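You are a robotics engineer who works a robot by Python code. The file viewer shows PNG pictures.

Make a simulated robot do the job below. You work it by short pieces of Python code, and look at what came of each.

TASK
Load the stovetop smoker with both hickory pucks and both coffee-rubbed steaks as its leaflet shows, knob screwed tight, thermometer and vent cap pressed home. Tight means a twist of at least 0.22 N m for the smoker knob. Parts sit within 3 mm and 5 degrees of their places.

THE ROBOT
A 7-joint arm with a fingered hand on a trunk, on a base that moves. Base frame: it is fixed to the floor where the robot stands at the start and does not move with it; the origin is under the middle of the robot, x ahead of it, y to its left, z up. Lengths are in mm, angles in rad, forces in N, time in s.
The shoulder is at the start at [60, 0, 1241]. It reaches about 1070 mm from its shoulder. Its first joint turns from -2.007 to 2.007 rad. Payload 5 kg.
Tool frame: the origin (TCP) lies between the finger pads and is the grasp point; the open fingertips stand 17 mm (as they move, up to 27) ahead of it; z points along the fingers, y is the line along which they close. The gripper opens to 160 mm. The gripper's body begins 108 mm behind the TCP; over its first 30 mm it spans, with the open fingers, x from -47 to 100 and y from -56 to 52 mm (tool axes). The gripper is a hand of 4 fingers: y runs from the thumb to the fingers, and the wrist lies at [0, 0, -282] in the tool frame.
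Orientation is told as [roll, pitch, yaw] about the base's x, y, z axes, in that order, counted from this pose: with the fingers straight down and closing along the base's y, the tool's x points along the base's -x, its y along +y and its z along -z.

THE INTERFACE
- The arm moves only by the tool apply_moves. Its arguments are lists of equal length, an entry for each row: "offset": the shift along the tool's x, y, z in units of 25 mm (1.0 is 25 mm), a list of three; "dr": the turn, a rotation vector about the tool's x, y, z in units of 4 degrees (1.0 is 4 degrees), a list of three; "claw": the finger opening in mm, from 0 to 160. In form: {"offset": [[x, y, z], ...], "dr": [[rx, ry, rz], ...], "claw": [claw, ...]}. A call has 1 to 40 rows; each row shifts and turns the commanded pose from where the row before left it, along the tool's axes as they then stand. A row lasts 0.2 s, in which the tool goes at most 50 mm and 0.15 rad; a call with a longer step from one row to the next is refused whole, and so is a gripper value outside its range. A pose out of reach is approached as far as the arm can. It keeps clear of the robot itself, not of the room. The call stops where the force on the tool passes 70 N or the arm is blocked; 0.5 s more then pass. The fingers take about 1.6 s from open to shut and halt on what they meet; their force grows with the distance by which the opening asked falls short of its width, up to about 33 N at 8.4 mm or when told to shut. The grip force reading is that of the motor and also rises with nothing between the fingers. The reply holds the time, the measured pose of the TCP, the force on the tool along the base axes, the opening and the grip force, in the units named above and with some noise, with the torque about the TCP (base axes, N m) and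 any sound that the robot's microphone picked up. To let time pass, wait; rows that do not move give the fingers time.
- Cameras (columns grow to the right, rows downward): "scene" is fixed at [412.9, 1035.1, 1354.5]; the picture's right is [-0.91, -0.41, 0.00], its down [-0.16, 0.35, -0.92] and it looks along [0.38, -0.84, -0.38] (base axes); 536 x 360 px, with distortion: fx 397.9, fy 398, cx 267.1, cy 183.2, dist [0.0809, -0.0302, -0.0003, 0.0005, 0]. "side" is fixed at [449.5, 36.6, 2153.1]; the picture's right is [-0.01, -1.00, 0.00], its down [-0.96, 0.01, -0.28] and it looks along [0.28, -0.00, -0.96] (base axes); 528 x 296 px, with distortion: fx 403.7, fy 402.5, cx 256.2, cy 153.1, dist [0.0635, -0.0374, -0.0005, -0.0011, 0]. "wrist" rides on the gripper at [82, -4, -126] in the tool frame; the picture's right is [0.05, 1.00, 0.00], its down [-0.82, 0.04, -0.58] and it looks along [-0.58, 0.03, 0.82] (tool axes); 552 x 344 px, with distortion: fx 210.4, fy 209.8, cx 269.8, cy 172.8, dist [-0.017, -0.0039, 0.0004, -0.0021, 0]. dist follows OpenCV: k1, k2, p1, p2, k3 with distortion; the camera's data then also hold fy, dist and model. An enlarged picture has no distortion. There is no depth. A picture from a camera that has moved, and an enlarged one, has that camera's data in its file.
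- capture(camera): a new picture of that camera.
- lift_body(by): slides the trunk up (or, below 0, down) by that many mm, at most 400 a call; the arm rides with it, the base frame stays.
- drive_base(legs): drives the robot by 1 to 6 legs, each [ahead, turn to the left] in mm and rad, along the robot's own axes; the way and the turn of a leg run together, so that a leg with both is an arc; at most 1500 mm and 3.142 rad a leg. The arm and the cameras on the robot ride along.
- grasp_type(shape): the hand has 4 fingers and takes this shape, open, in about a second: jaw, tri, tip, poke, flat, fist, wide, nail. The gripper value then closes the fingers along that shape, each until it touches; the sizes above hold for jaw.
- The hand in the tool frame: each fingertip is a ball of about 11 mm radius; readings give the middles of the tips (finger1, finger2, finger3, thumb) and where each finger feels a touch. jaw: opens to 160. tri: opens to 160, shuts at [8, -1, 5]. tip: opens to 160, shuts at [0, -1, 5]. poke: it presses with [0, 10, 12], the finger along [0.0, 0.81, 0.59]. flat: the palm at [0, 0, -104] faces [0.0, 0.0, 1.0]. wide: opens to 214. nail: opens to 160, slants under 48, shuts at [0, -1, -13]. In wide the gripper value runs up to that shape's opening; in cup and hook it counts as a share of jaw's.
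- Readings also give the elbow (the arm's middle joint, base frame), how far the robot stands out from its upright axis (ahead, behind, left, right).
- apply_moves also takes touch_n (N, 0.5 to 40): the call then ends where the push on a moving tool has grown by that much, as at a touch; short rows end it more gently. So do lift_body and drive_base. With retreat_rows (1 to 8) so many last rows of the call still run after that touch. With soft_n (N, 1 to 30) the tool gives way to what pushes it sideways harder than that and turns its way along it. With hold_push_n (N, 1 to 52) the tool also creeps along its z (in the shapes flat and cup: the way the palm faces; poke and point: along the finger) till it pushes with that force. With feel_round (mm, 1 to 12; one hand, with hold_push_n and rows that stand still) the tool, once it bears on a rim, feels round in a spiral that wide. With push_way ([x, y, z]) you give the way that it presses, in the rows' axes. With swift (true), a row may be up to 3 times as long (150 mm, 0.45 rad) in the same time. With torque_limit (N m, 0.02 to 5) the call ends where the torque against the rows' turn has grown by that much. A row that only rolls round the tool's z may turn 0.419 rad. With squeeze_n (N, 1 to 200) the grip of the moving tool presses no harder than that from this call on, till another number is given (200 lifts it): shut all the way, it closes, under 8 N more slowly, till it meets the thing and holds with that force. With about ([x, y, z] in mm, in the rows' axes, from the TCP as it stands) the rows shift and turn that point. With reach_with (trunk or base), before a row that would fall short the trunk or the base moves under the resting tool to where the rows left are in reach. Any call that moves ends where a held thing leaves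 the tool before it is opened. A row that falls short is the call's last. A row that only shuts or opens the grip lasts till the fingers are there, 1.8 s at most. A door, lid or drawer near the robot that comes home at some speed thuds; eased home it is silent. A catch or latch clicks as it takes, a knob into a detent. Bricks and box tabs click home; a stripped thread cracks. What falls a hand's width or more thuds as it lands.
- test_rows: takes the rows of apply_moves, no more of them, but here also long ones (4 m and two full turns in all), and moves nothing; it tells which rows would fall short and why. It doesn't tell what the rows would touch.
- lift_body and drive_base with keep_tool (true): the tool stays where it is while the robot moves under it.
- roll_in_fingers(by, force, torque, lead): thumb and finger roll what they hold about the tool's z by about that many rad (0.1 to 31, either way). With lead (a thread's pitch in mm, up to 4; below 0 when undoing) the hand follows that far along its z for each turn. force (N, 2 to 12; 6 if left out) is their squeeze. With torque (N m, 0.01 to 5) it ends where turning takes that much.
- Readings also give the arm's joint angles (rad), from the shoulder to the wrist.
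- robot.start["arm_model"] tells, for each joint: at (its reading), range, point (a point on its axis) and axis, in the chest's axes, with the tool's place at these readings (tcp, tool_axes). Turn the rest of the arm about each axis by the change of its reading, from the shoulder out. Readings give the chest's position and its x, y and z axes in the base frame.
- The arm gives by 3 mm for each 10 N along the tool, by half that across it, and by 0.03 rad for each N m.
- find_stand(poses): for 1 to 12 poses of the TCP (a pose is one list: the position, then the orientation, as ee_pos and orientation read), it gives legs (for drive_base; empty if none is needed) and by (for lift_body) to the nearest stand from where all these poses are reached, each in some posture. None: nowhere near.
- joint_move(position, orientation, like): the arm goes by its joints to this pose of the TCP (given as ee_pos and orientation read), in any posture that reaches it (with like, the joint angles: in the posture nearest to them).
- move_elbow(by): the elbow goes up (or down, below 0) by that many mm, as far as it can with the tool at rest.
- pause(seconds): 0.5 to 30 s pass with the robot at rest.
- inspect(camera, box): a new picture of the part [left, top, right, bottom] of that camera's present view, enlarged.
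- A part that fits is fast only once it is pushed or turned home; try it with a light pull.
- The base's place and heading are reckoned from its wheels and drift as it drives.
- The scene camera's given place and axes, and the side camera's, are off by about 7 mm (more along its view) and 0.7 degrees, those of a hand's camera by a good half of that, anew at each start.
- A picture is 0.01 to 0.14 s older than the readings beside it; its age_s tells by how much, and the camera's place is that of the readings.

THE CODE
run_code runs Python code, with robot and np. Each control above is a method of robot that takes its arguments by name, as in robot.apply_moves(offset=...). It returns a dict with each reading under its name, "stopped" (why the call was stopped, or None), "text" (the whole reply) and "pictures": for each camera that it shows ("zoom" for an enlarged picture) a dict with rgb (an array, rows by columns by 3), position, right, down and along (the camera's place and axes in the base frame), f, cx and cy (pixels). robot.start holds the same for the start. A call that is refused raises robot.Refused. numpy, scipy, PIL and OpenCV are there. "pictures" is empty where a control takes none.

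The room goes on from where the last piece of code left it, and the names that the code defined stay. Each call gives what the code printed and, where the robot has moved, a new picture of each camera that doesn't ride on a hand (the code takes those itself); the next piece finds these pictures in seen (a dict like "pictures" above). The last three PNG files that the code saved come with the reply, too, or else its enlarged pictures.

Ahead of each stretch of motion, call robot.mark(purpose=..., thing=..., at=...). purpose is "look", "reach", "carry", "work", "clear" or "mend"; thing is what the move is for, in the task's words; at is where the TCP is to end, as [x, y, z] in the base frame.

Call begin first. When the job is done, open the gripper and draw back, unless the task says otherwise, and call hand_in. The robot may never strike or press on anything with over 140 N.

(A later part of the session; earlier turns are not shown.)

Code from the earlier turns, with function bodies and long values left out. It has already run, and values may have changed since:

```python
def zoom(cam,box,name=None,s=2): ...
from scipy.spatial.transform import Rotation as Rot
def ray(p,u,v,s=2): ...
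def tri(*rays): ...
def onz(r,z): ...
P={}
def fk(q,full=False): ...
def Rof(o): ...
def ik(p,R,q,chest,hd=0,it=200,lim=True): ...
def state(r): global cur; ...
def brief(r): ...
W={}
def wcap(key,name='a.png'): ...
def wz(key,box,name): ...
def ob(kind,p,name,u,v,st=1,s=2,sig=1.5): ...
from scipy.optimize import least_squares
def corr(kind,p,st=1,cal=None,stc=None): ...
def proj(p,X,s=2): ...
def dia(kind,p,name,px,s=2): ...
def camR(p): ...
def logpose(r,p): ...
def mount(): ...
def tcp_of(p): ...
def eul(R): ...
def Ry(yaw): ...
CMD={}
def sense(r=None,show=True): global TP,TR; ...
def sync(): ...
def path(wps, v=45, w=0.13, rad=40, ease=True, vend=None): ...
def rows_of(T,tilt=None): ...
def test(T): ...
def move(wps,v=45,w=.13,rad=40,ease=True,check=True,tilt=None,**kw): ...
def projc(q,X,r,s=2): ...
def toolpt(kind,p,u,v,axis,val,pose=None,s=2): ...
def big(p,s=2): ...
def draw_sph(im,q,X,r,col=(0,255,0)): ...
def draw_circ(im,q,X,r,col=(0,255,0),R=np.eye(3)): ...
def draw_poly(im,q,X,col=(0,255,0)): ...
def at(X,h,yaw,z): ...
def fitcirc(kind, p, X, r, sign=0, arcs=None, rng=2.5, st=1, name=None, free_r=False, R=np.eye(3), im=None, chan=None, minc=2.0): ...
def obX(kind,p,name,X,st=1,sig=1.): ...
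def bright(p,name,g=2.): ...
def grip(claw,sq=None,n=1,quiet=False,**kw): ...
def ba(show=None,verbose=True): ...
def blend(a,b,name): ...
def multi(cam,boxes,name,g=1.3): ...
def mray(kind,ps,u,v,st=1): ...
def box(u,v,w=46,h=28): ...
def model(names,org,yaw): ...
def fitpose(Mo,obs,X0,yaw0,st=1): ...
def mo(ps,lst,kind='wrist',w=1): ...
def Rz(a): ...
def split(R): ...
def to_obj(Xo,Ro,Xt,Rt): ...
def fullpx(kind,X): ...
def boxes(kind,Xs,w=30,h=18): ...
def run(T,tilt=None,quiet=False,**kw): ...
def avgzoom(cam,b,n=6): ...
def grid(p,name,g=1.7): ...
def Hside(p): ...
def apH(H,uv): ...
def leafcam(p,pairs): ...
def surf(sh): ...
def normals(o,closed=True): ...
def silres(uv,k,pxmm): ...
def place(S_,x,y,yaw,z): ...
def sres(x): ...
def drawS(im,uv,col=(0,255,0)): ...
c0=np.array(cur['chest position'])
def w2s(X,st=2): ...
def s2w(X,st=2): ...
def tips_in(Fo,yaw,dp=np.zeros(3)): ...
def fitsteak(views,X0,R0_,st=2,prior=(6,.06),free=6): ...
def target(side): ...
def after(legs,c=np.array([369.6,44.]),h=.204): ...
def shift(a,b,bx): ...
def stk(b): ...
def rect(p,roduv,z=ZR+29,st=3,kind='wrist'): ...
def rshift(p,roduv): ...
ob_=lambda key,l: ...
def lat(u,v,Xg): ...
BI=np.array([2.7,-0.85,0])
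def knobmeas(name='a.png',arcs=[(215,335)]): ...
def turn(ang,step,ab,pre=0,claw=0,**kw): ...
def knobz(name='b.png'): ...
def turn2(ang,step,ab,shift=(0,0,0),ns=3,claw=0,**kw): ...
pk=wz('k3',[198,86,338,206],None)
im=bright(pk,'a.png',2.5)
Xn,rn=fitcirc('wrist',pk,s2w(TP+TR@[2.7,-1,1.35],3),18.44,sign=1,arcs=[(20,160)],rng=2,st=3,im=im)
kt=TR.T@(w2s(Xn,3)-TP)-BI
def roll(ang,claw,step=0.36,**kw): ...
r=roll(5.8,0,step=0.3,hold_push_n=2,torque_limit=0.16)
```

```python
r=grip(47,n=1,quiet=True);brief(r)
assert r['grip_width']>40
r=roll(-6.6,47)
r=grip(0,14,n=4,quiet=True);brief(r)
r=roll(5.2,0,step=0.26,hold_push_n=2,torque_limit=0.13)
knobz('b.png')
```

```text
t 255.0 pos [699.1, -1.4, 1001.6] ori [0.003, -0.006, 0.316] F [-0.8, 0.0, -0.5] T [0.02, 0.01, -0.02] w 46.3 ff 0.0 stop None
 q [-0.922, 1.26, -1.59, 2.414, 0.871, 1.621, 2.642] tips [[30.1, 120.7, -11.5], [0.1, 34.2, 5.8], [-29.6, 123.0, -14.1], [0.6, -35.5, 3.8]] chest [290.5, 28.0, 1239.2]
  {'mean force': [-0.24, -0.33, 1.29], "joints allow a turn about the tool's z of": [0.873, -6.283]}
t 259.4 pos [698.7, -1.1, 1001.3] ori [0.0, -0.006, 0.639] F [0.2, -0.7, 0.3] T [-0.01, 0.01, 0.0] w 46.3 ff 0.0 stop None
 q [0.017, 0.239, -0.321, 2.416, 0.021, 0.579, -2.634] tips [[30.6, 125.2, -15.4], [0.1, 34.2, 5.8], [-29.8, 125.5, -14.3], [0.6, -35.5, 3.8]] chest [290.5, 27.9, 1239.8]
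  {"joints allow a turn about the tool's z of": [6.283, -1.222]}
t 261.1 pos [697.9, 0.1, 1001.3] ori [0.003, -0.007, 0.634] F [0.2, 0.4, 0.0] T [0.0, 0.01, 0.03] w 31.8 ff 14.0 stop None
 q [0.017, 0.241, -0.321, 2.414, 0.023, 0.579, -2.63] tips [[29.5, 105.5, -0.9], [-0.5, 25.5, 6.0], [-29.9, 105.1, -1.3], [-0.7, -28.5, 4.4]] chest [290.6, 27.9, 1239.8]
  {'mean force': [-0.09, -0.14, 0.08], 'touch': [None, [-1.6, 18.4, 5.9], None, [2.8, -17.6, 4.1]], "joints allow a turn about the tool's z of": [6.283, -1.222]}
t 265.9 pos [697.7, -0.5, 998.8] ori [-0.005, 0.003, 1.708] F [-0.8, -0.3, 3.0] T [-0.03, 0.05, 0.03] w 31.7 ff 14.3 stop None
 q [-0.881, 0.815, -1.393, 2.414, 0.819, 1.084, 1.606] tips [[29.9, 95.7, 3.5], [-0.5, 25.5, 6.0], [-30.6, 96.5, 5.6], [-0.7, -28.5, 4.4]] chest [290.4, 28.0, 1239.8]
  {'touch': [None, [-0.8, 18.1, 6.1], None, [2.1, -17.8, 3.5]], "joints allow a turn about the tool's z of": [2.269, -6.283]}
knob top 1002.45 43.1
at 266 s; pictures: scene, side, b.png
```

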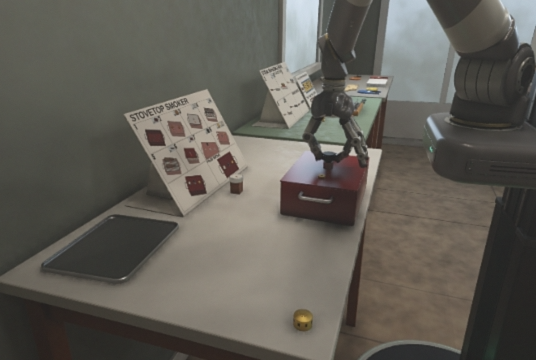

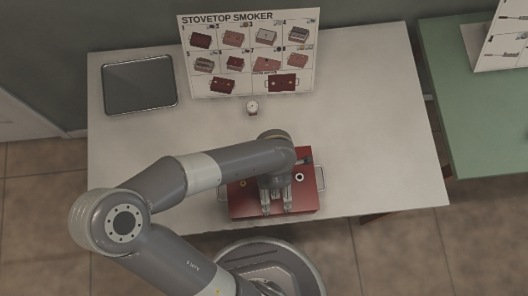

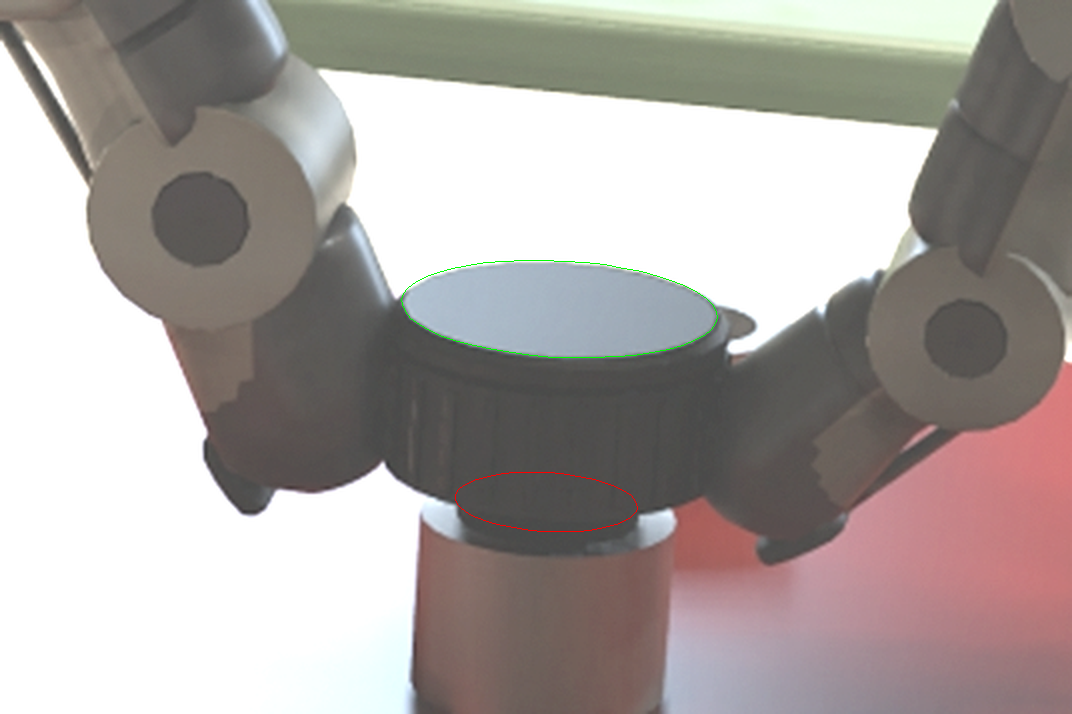

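```python
def slowturn(n,a,**kw):
    r=state(robot.apply_moves(offset=[[0,0,0]]*n,dr=[[0,0,a/np.radians(4)]]*n,claw=[0]*n,**kw));brief(r);sense(r,show=False);return r
wz('k4',[218,96,318,186],None)
r=slowturn(28,0.07,squeeze_n=24,torque_limit=0.28)
knobz('b.png')
wz('k5',[218,96,318,186],None);bright(W['k5'],'a.png',2.5)
```

```text
t 269.9 pos [697.8, -0.4, 998.4] ori [0.003, -0.004, 0.74] F [-0.6, -1.0, 1.0] T [0.05, 0.02, 0.15] w 31.8 ff 23.8 stop stopped in row 15: the torque grew by the amount asked; the commanded pose is now the measured one
 q [-0.913, 1.059, -1.503, 2.412, 0.874, 1.367, 2.372] tips [[29.9, 95.7, 3.5], [-0.1, 25.2, 6.3], [-30.0, 94.5, 4.9], [-0.2, -27.3, 3.1]] chest [290.5, 27.9, 1239.8]
  {'touch': [None, [-1.0, 18.1, 5.9], None, [1.8, -17.6, 3.1]], "joints allow a turn about the tool's z of": [1.222, -6.283], 'stopped in row 15': 'the torque grew by the amount asked; the commanded pose is now the measured one'}
knob top 1006.35 0.4
at 270 s; pictures: scene, side, b.png, a.png
```

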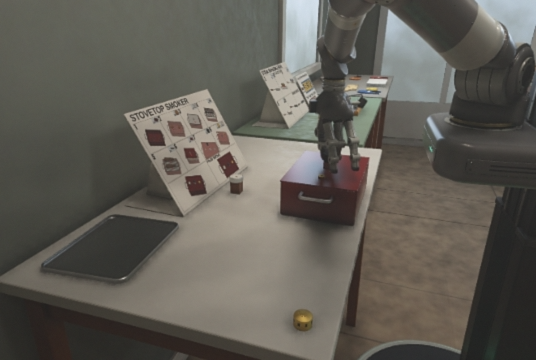

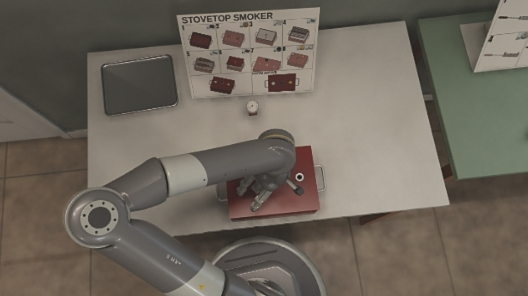

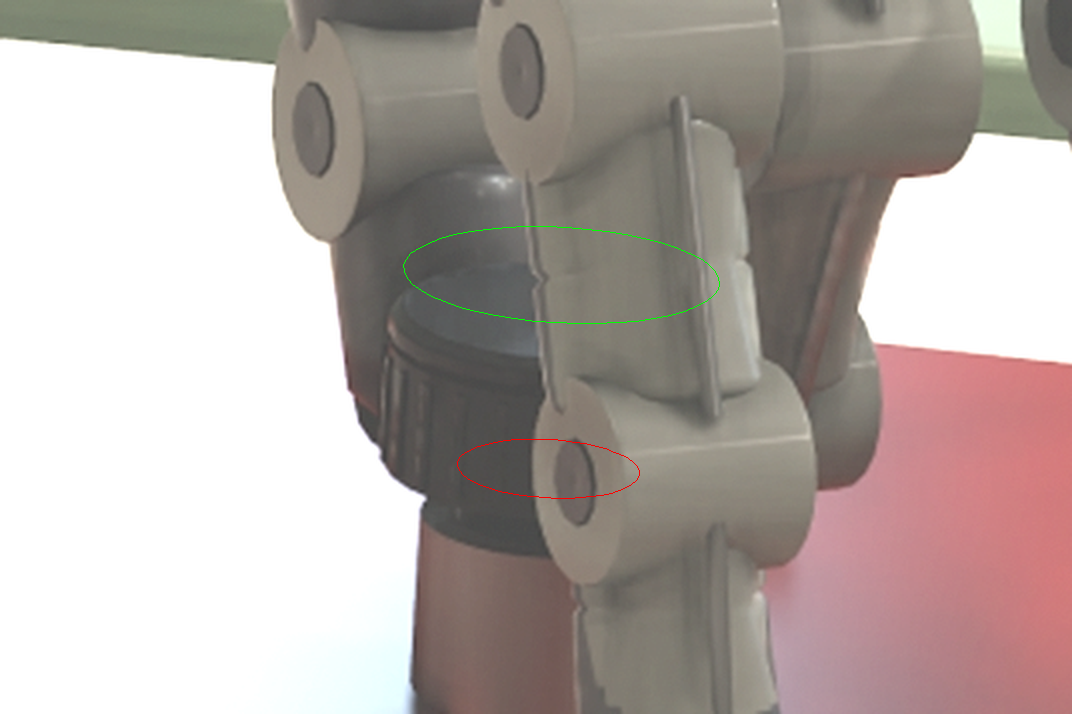

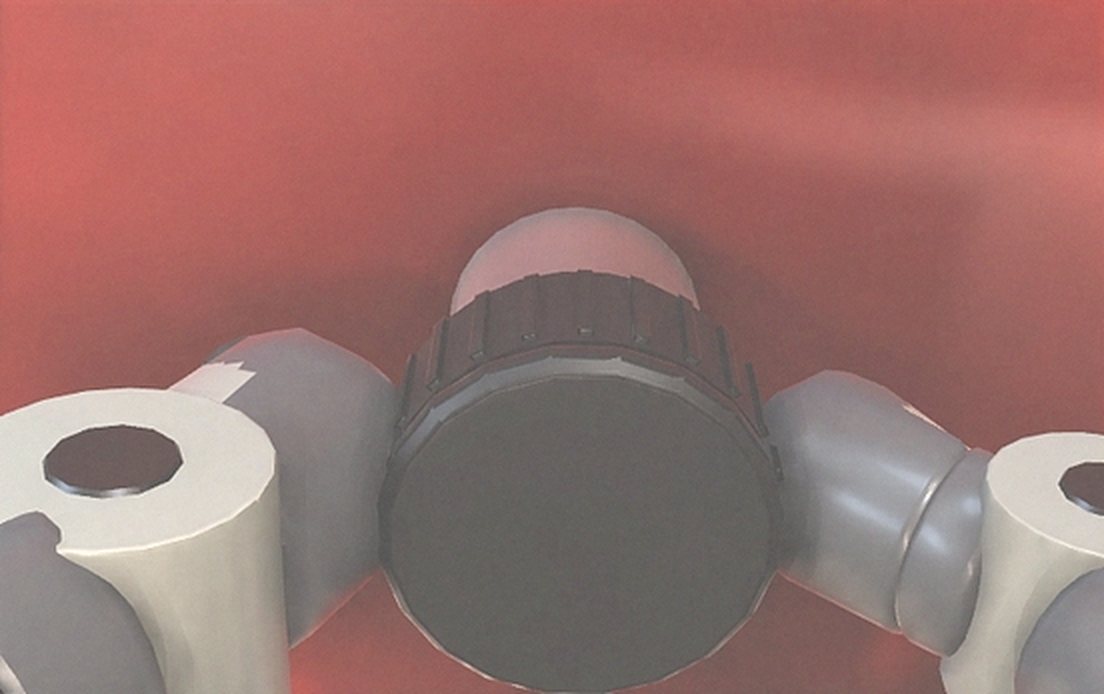

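```python
r=state(robot.apply_moves(offset=[[0,0,0]]*6,dr=[[0,0,0.005/np.radians(4)]]*4+[[0,0,0]]*2,claw=[0]*6,torque_limit=0.25));print(r['text']);sense(r,show=False)
wz('k6',[218,96,318,186],None);blend(W['k5'],W['k6'],'a.png')
```

```text
time: 271.6
ee_pos: [697.8, -0.5, 998.5]
orientation: [0.003, -0.004, 0.719]
ft_force: [-1.1, -0.4, 0.0]
mean force: [-0.14, -0.24, 0.4]
torque: [0.01, 0.0, 0.32]
grip_width: 32.0
finger_force: 23.8
shape: tip
fingertips: [[29.9, 95.7, 3.5], [-0.1, 25.2, 6.3], [-30.0, 94.5, 4.9], [-0.2, -27.3, 3.1]]
touch: [-, [-2.6, 17.8, 6.0], -, [2.0, -17.2, 3.1]]
joint angles: [-0.911, 1.063, -1.503, 2.41, 0.871, 1.374, 2.389]
elbow: [536.5, 328.0, 1424.6]
joints allow a turn about the tool's z of: [1.222, -6.283]
trunk travel left (down, up): [-850.0, 140.0]
robot x, y, heading: [293.1, 21.9, 0.199]
stands out: [452.0, 302.0, 345.0, 345.0]
chest position: [290.5, 28.0, 1239.8]
chest axes: [[0.9798, 0.1999, 0.0], [-0.1999, 0.9798, 0.0], [0.0, 0.0001, 1.0]]
at 272 s; pictures: scene, side, a.png
```

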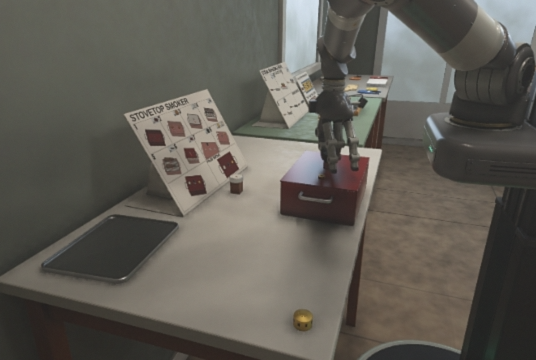

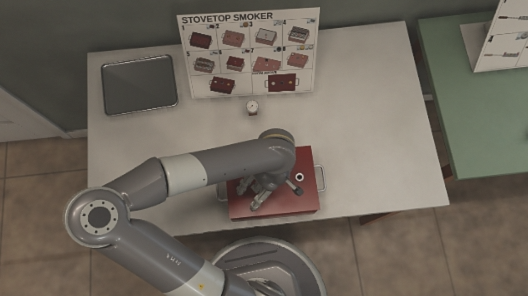

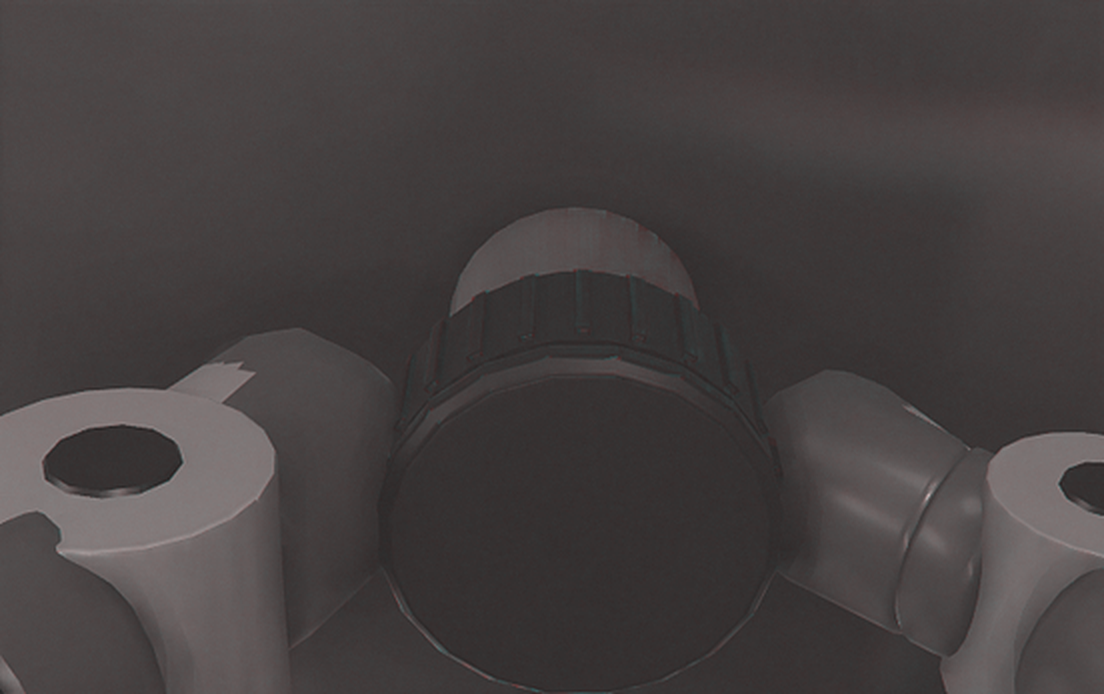

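```python
qs,qd=corr('scene',seen['scene']),corr('side',seen['side'])
LF={}
for n,a,b in [('TL',(124,113),(177,9)),('TR',(207,90),(319,8)),('BL',(181,216),(192,98)),('BR',(248,167),(313,92))]:
    LF[n],e=tri(ray(qs,*a,s=1),ray(qd,*b,s=1));print(n,LF[n].round(0),e)
u,v=fullpx('scene',P['thermo']-[0,0,22]);p=avgzoom('scene',[int(u-24),int(v-16),int(u+24),int(v+16)],5);bright(p,'a.png',1.5);pTs=p
u,v=fullpx('side',P['thermo']);p=avgzoom('side',[int(u-22),int(v-10),int(u+22),int(v+15)],5);bright(p,'b.png',1.1);pTd=p
p=avgzoom('side',[255,68,310,99],6);bright(p,'c.png',1.2);pLf=p
```

```text
TL [1173.  271. 1125.] [6.3, 6.3]
TR [1185. -143. 1119.] [0.0, 0.0]
BL [1016.  268.  858.] [1.4, 1.4]
BR [1036. -153.  857.] [0.3, 0.3]
at 272 s; pictures: a.png, b.png, c.png
```

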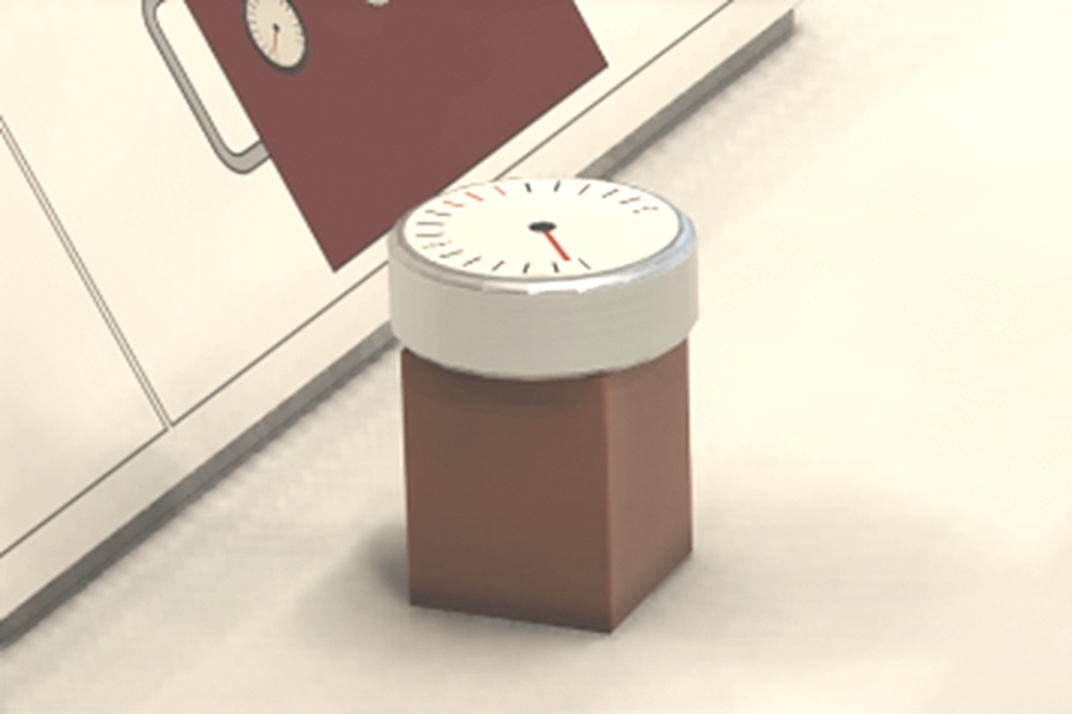

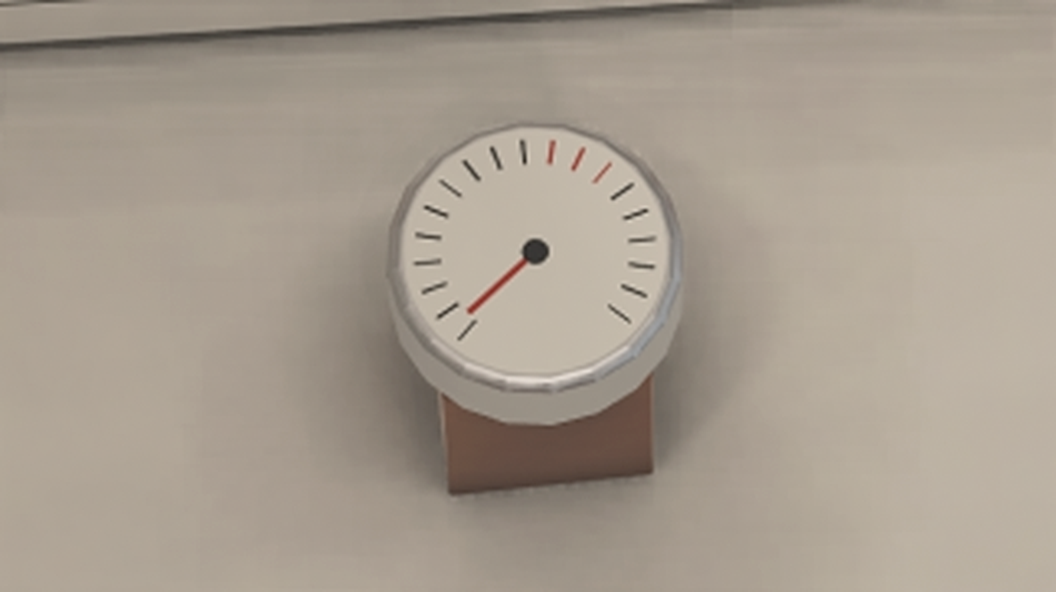

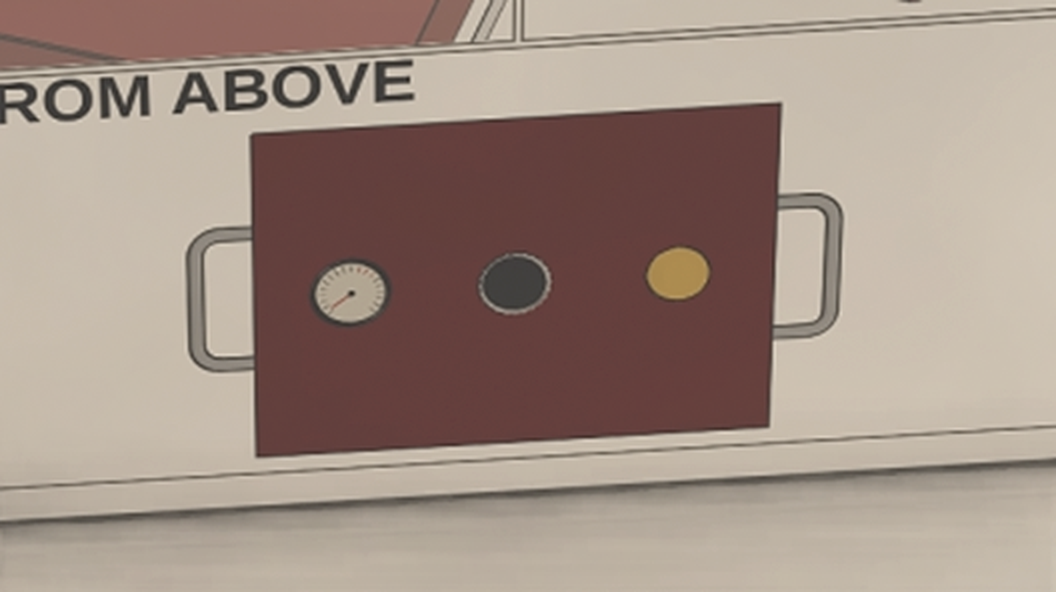

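```python
robot.mark(purpose='clear',thing='smoker knob',at=[698,0,1045])
r=grip(50,n=1,quiet=True);brief(r)
assert r['grip_width']>42
Rm=Rof(r['orientation']);CMD.update(p=np.array([697.9,-0.5,998.6]),R=Rm,yaw=r['orientation'][2]);CMD['yaw'],CMD['tilt']=split(Rm);print(CMD)
qs,qd=corr('scene',pTs),corr('side',pTd)
Th,e=tri(ray(qs,542,227),ray(qd,535,251));print(Th,e)
FO=np.array([2.8,-2.9,0])   # middle of the pinch in the frame of the readings
yawT=np.radians(62)
pT=at(Th+[0.5,-0.5,0],FO,yawT,952)
wps=[(CMD['p']+[0,0,50],None,50),(np.array([900,45,1045.]),np.radians(58),58),(np.r_[pT[:2],1000],yawT,62),(pT,yawT,62)]
T=path(wps,v=40,rad=40);print(len(T));test(T)
```

```text
t 273.1 pos [697.8, -0.4, 998.4] ori [0.002, -0.004, 0.71] F [0.5, -0.1, -0.7] T [-0.02, -0.01, -0.03] w 50.6 ff 0.1 stop None
 q [-0.913, 1.066, -1.504, 2.41, 0.873, 1.375, 2.396] tips [[30.2, 122.6, -13.8], [0.5, 35.2, 6.9], [-30.6, 123.8, -13.1], [0.7, -38.3, 4.3]] chest [290.5, 28.0, 1239.8]
  {'mean force': [-0.21, -0.39, 0.52], "joints allow a turn about the tool's z of": [1.222, -6.283]}
{'p': array([697.9,  -0.5, 998.6]), 'R': array([[-0.76, -0.65,  0.  ],
       [-0.65,  0.76,  0.  ],
       [-0.  ,  0.  , -1.  ]]), 'claw': 50, 'yaw': np.float64(0.71), 'tilt': array([-0., -0., -0.])}
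[964.65  57.56 907.95] [0.1, 0.1]
12
12 rows every row is in reach
fingertips at the last pose, as now bent (base frame): [[842.0, 92.0, 966.0], [933.0, 78.0, 946.0], [869.0, 146.0, 966.0], [998.0, 44.0, 948.0]]
at 273 s; pictures: scene, side
```

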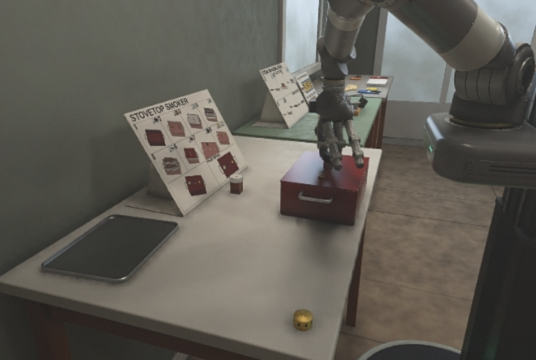

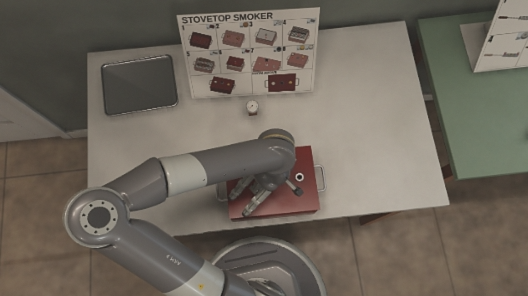

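```python
robot.mark(purpose='reach',thing='thermometer',at=[964,57,912])
r=run(T,tilt=np.zeros(3))
wcap('w30','b.png')
pk=wz('t0',[228,104,312,166],None)
im=bright(pk,'a.png',1.5)
Xt,rt=fitcirc('wrist',pk,Th+[-2,0,0],18.6,sign=-1,rng=3,st=3,free_r=True,im=im);im.save('a.png')
print(TR.T@(w2s(Xt,3)-TP))
fitcirc('side',pTd,Th,18.6,sign=-1,rng=1.5,free_r=True)
```

```text
t 275.9 pos [964.3, 59.8, 951.2] ori [-0.006, 0.001, 1.085] F [0.4, -0.5, 0.2] T [-0.02, -0.06, -0.04] w 61.9 ff 0.0 stop None
 q [-0.56, 1.276, -1.239, 1.548, 0.82, 1.494, 2.506] tips [[29.7, 125.8, -14.3], [-0.1, 40.8, 6.3], [-29.3, 124.8, -15.4], [-0.2, -43.2, 4.8]] chest [290.6, 28.1, 1239.8]
  {"joints allow a turn about the tool's z of": [0.873, -6.283]}
cam-tcp [963.9  59.7 952.1] [  -3.   -0. 1087.] minus cmd [-0.  -1.2  0.1] [-1. -3.  5.]
fit [962.72  55.79 907.95] r 19.6 n 115 mad 0.3
[ 3.2  -2.11 44.2 ]
fit [964.66  57.68 907.95] r 18.89 n 84 mad 0.05
at 276 s; pictures: scene, side, b.png, a.png
```

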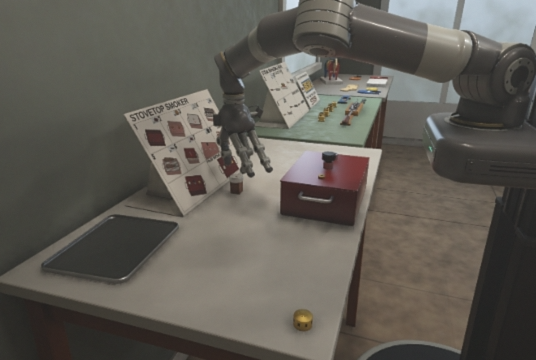

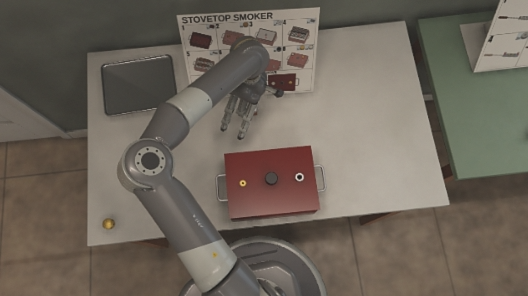

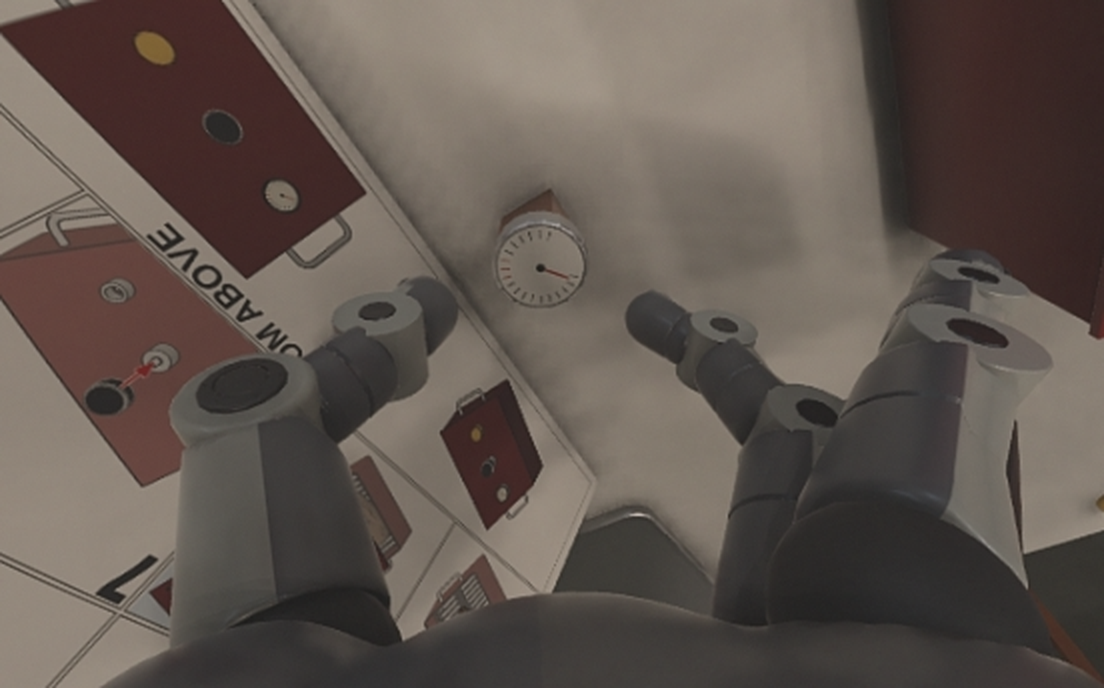

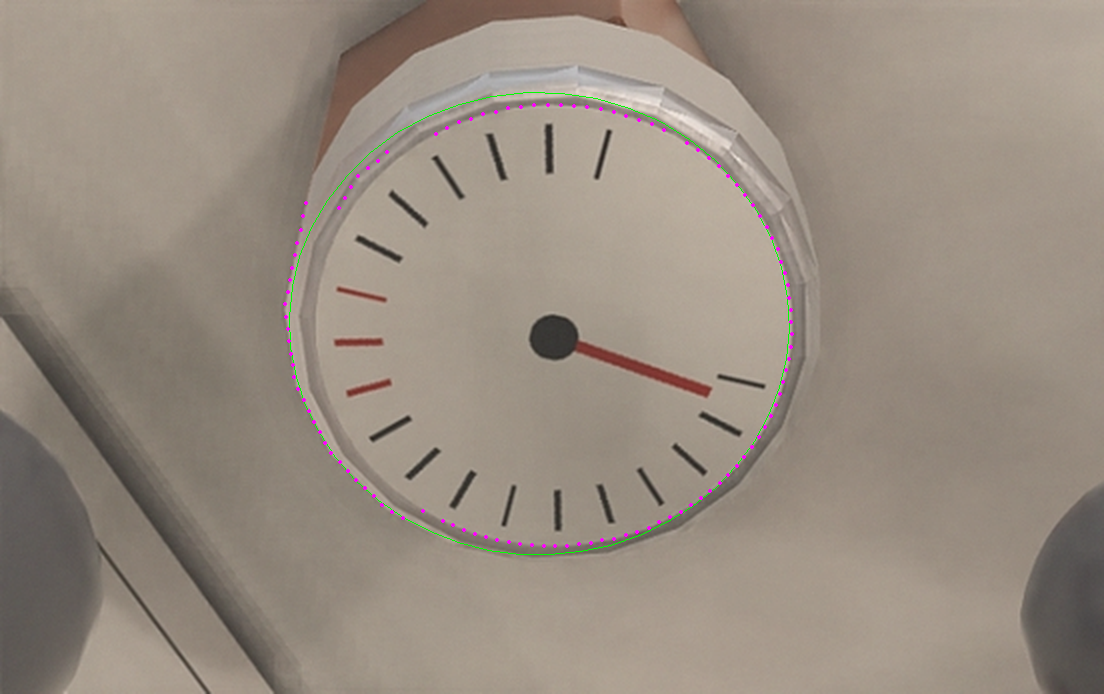

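```python
q=corr('wrist',pk,3);Xt=onz(ray(q,553,337),908.0);kt=TR.T@(w2s(Xt,3)-TP);print(Xt,kt)
d=TR@(kt-[2.9,-2.2,0]);d[2]=912.3-TP[2];print(d)
r=move([(CMD['p']+d,None,54)],v=11)
wz('t1',[222,112,318,190],'b.png');poseT1=(TP.copy(),TR.copy())
r=grip(0,14,n=5)
wz('t2',[222,112,318,190],'a.png');poseT2=(TP.copy(),TR.copy())
u,v=fullpx('scene',P['thermo']-[0,0,15]);bxT=[int(u-24),int(v-16),int(u+24),int(v+16)];p=avgzoom('scene',bxT,4);bright(p,'c.png',1.5)
```

```text
[961.7   56.15 908.  ] [ 3.35 -1.03 44.15]
[ -1.1    0.09 -39.85]
t 277.4 pos [964.1, 62.6, 912.5] ori [-0.008, -0.001, 1.085] F [-0.7, -0.5, 0.1] T [-0.02, 0.02, 0.02] w 55.9 ff 0.1 stop None
 q [-0.55, 1.332, -1.203, 1.543, 0.894, 1.44, 2.513] tips [[29.8, 122.3, -12.1], [-0.5, 38.2, 5.9], [-29.7, 125.6, -14.5], [0.3, -39.8, 4.2]] chest [290.6, 28.1, 1239.8]
  {"joints allow a turn about the tool's z of": [0.698, -6.283]}
cam-tcp [962.7  61.  912.2] [  -6.   -0. 1086.] minus cmd [-0.1  0.   0.1] [-2. -5.  4.]
t 279.9 pos [964.2, 62.7, 912.5] ori [-0.006, -0.002, 1.085] F [4.1, 0.1, -0.4] T [-0.04, -0.04, -0.01] w 37.8 ff 14.2 stop None
 q [-0.553, 1.33, -1.203, 1.546, 0.897, 1.438, 2.512] tips [[30.5, 103.5, 1.3], [0.0, 28.6, 6.2], [-29.5, 97.7, 2.5], [0.9, -30.3, 4.1]] chest [292.1, 29.1, 1241.4]
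  {'mean force': [1.11, -0.18, 0.16], 'touch': [None, [0.8, 20.2, 5.5], None, [0.9, -21.0, 4.1]], "joints allow a turn about the tool's z of": [0.698, -6.283]}
cam-tcp [962.7  61.1 912.3] [  -8.   -1. 1087.] minus cmd [-0.1  0.1  0.1] [-3. -7.  5.]
at 280 s; pictures: scene, side, b.png, a.png, c.png
```

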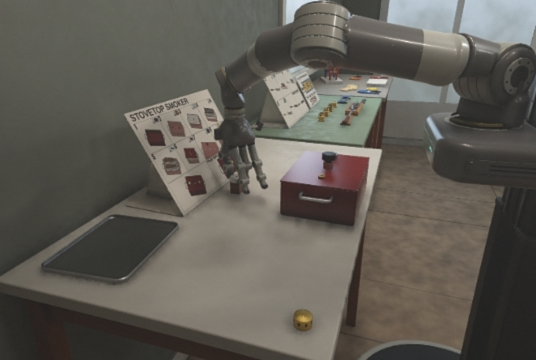

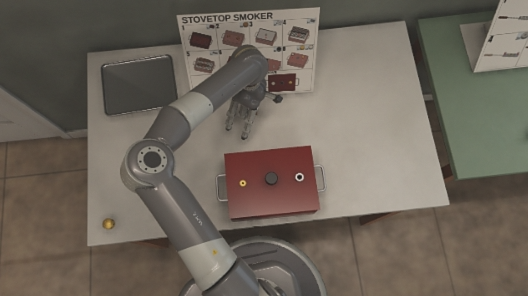

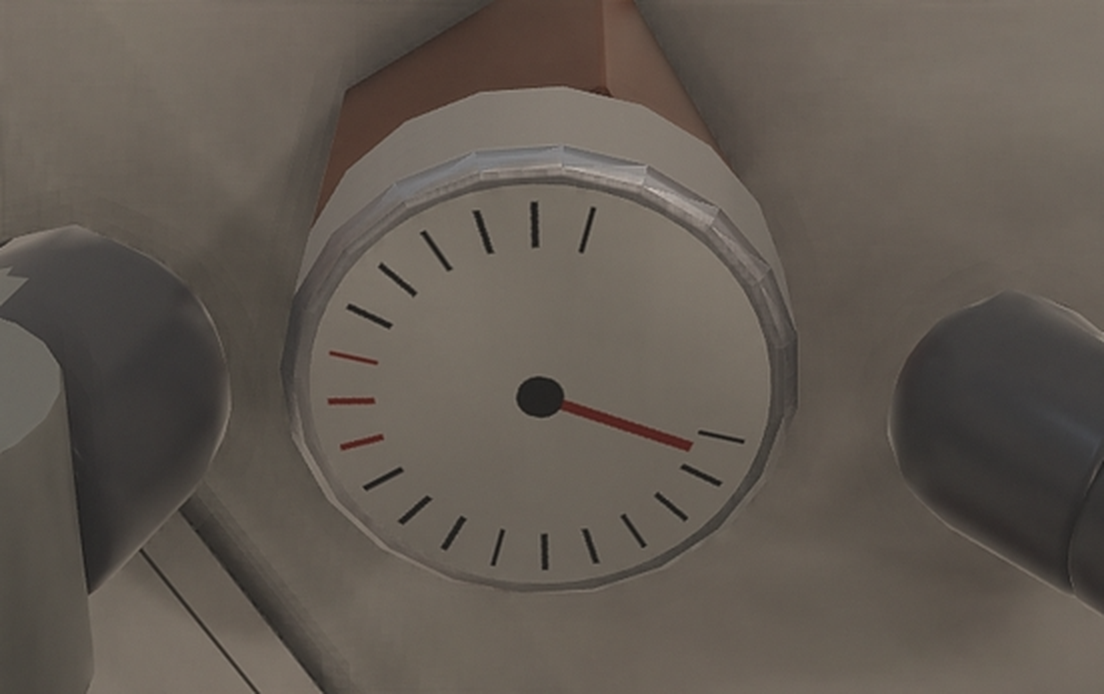

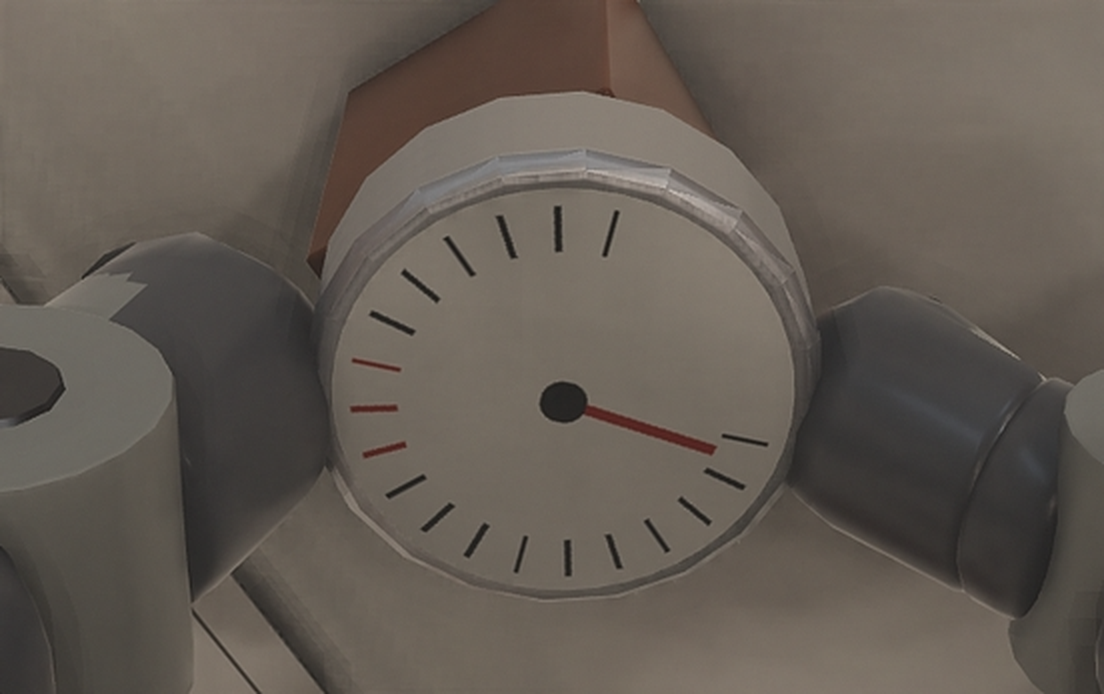

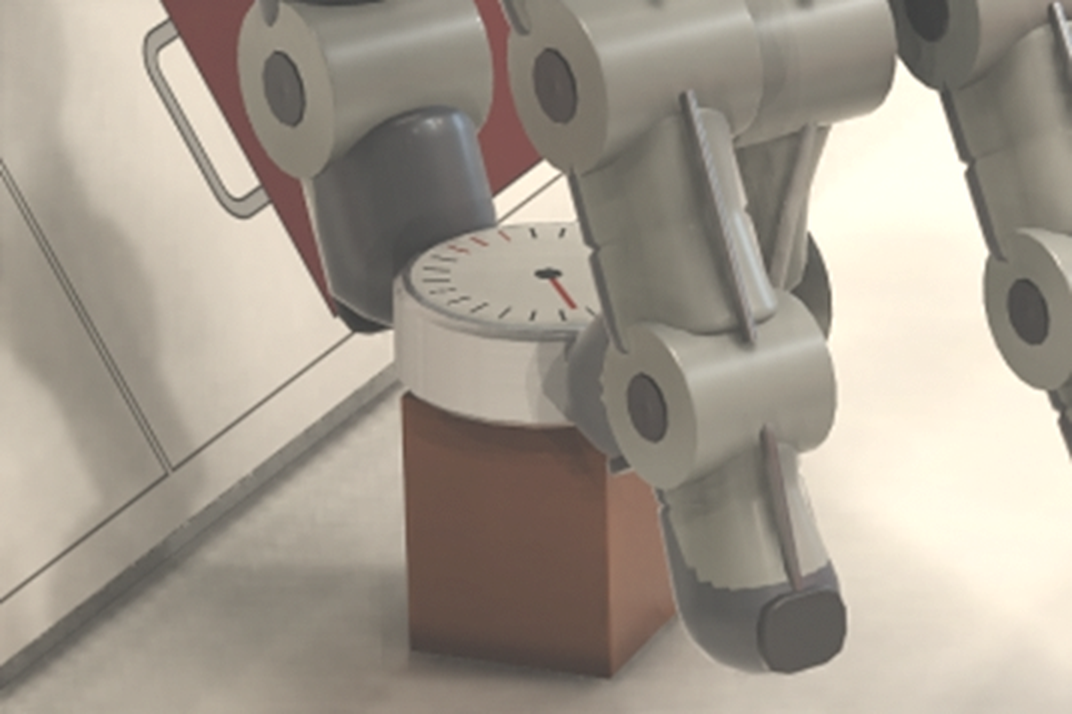

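```python
robot.mark(purpose='carry',thing='thermometer',at=[689,85,985])
r=move([(CMD['p']+[0.7,-0.2,4],None,0),(CMD['p']+[0.7,-0.2,62],None,0)],v=10,rad=2)
wz('t3',[222,112,318,190],'a.png');poseT3=(TP.copy(),TR.copy())
u,v=fullpx('scene',P['thermo']+[0,0,15]);p=avgzoom('scene',[int(u-33),int(v-22),int(u+33),int(v+22)],5);bright(p,'c.png',1.4);pT3=p
```

```text
t 282.1 pos [964.1, 61.5, 975.5] ori [-0.006, -0.002, 1.085] F [0.0, 0.2, 0.1] T [0.05, 0.0, 0.0] w 37.7 ff 13.8 stop None
 q [-0.567, 1.236, -1.253, 1.55, 0.775, 1.513, 2.51] tips [[30.5, 103.5, 1.3], [0.0, 28.6, 6.2], [-30.5, 94.1, 4.9], [0.9, -30.3, 4.1]] chest [291.7, 29.1, 1241.4]
  {'touch': [None, [1.0, 19.8, 5.7], None, [2.7, -21.3, 4.0]], "joints allow a turn about the tool's z of": [1.047, -6.283]}
cam-tcp [964.1  60.9 974.3] [  -5.   -0. 1087.] minus cmd [0.5 0.2 0.1] [-2. -4.  5.]
at 282 s; pictures: scene, side, a.png, c.png
```

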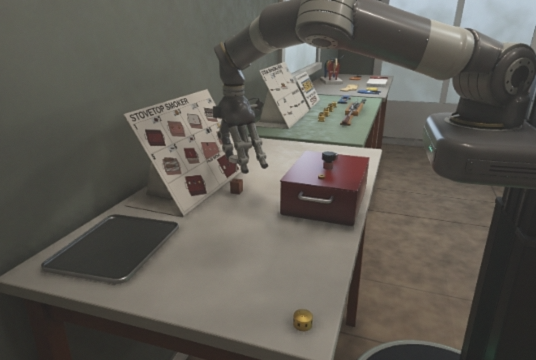

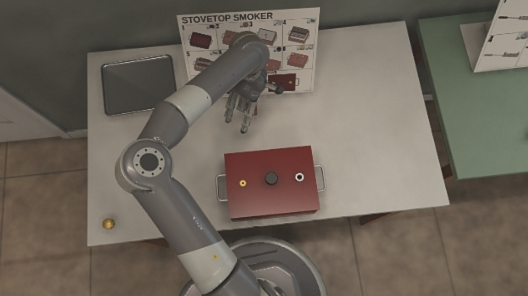

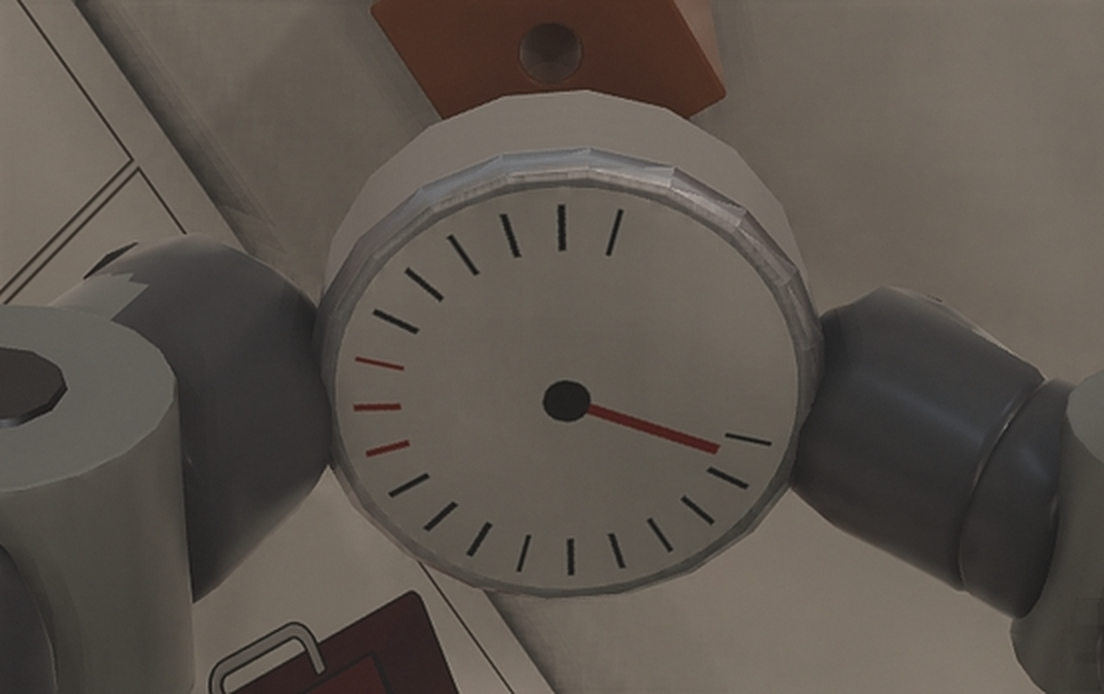

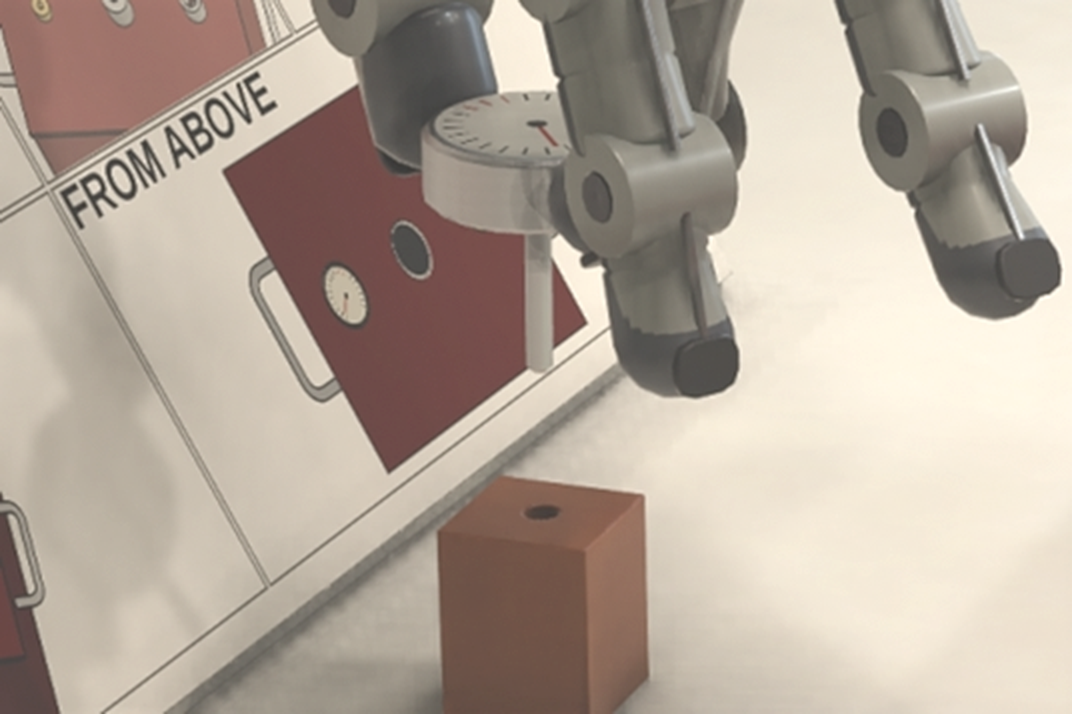

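```python
from scipy import ndimage as ndi
def ticks(p,c,rad):
    G=p['rgb'].astype(float)[:,:,1];bg=ndi.median_filter(G,21);D=np.clip((bg-G)/bg,0,1)
    lab,n=ndi.label(D>0.15);out=[]
    for i in range(1,n+1):
        m=lab==i
        if not 15<m.sum()<160: continue
        m2=ndi.binary_dilation(m,iterations=1);y,x=ndi.center_of_mass(D*m2)
        rr=np.hypot((x-c[0])/rad[0],(y-c[1])/rad[1])
        if 0.86<rr<1.12: out.append((x,y))
    out=np.array(out);a=np.arctan2(out[:,1]-c[1],out[:,0]-c[0]);a=(a+np.radians(25))%(2*np.pi)
    return out[np.argsort(a)]
def toolcam(p):
    q=corr('wrist',p);tp,tr=tcp_of(p);q=dict(q);q.update(position=tr.T@(q['position']-tp),right=tr.T@q['right'],down=tr.T@q['down'],along=tr.T@q['along']);return q
def dialpose(p,c,rad=(95,83),rc=None,z=None,show=True):
    uv=ticks(p,c,rad);q=toolcam(p);assert len(uv)==21,len(uv)
    def res(x):
        r_=rc or x[6];zz=x[2] if z is None else z
        a=x[5]-np.radians(13.5)*np.arange(21)*-1;R=Rot.from_rotvec([x[3],x[4],0]).as_matrix()
        X=np.r_[x[:2],zz]+np.c_[r_*np.cos(a),r_*np.sin(a),0*a]@R.T
        return (proj(q,X,1)-uv).ravel()
    s=least_squares(res,[3,-2,4,0,0,np.radians(100),15.]);x=s.x
    if show: print('c',np.r_[x[:2],x[2] if z is None else z].round(2),'tilt',np.degrees(x[3:5]).round(2),'a0',np.degrees(x[5]).round(2),'rc',round(rc or x[6],2),'rms',np.sqrt(np.mean(s.fun**2)).round(2))
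    return np.r_[x[:2],x[2] if z is None else z],Rot.from_rotvec([x[3],x[4],0]).as_matrix(),x[5],(rc or x[6])
c0=dialpose(W['t0'],(276,166),(98,91),z=44.15)
c1=dialpose(W['t1'],(270,195),z=poseT1[0][2]-908)
rc=(c0[3]+c1[3])/2
c0=dialpose(W['t0'],(276,166),(98,91),rc=rc);c1=dialpose(W['t1'],(270,195),rc=rc)
c2=dialpose(W['t2'],(281,197),rc=rc);c3=dialpose(W['t3'],(283,196),rc=rc)
for c,key in [(c0,'t0'),(c1,'t1'),(c2,'t2'),(c3,'t3')]:
    tp,tr=tcp_of(W[key]);print(key,'axis in base',(tr@c[1][:,2]).round(4), (tr@c[1][:,2]*1000).round(0))
q=corr('scene',pT3);Xg=np.array([964.,58,950])
for n,u,v in [('dot',538,123.5),('stem top',537.5,240),('tipL',527,365),('tipR',553,365),('tip',540,372),('hole',542,512)]:
    print(n,lat(u,v,Xg)[:2])
```

```text
Traceback (most recent call last):
  File "code139", line 25, in <module>
    c0=dialpose(W['t0'],(276,166),(98,91),z=44.15)
  File "code139", line 16, in dialpose
    uv=ticks(p,c,rad);q=toolcam(p);assert len(uv)==21,len(uv)
                                          ^^^^^^^^^^^
AssertionError: 19
at 282 s; pictures: none, as the robot has not moved
```

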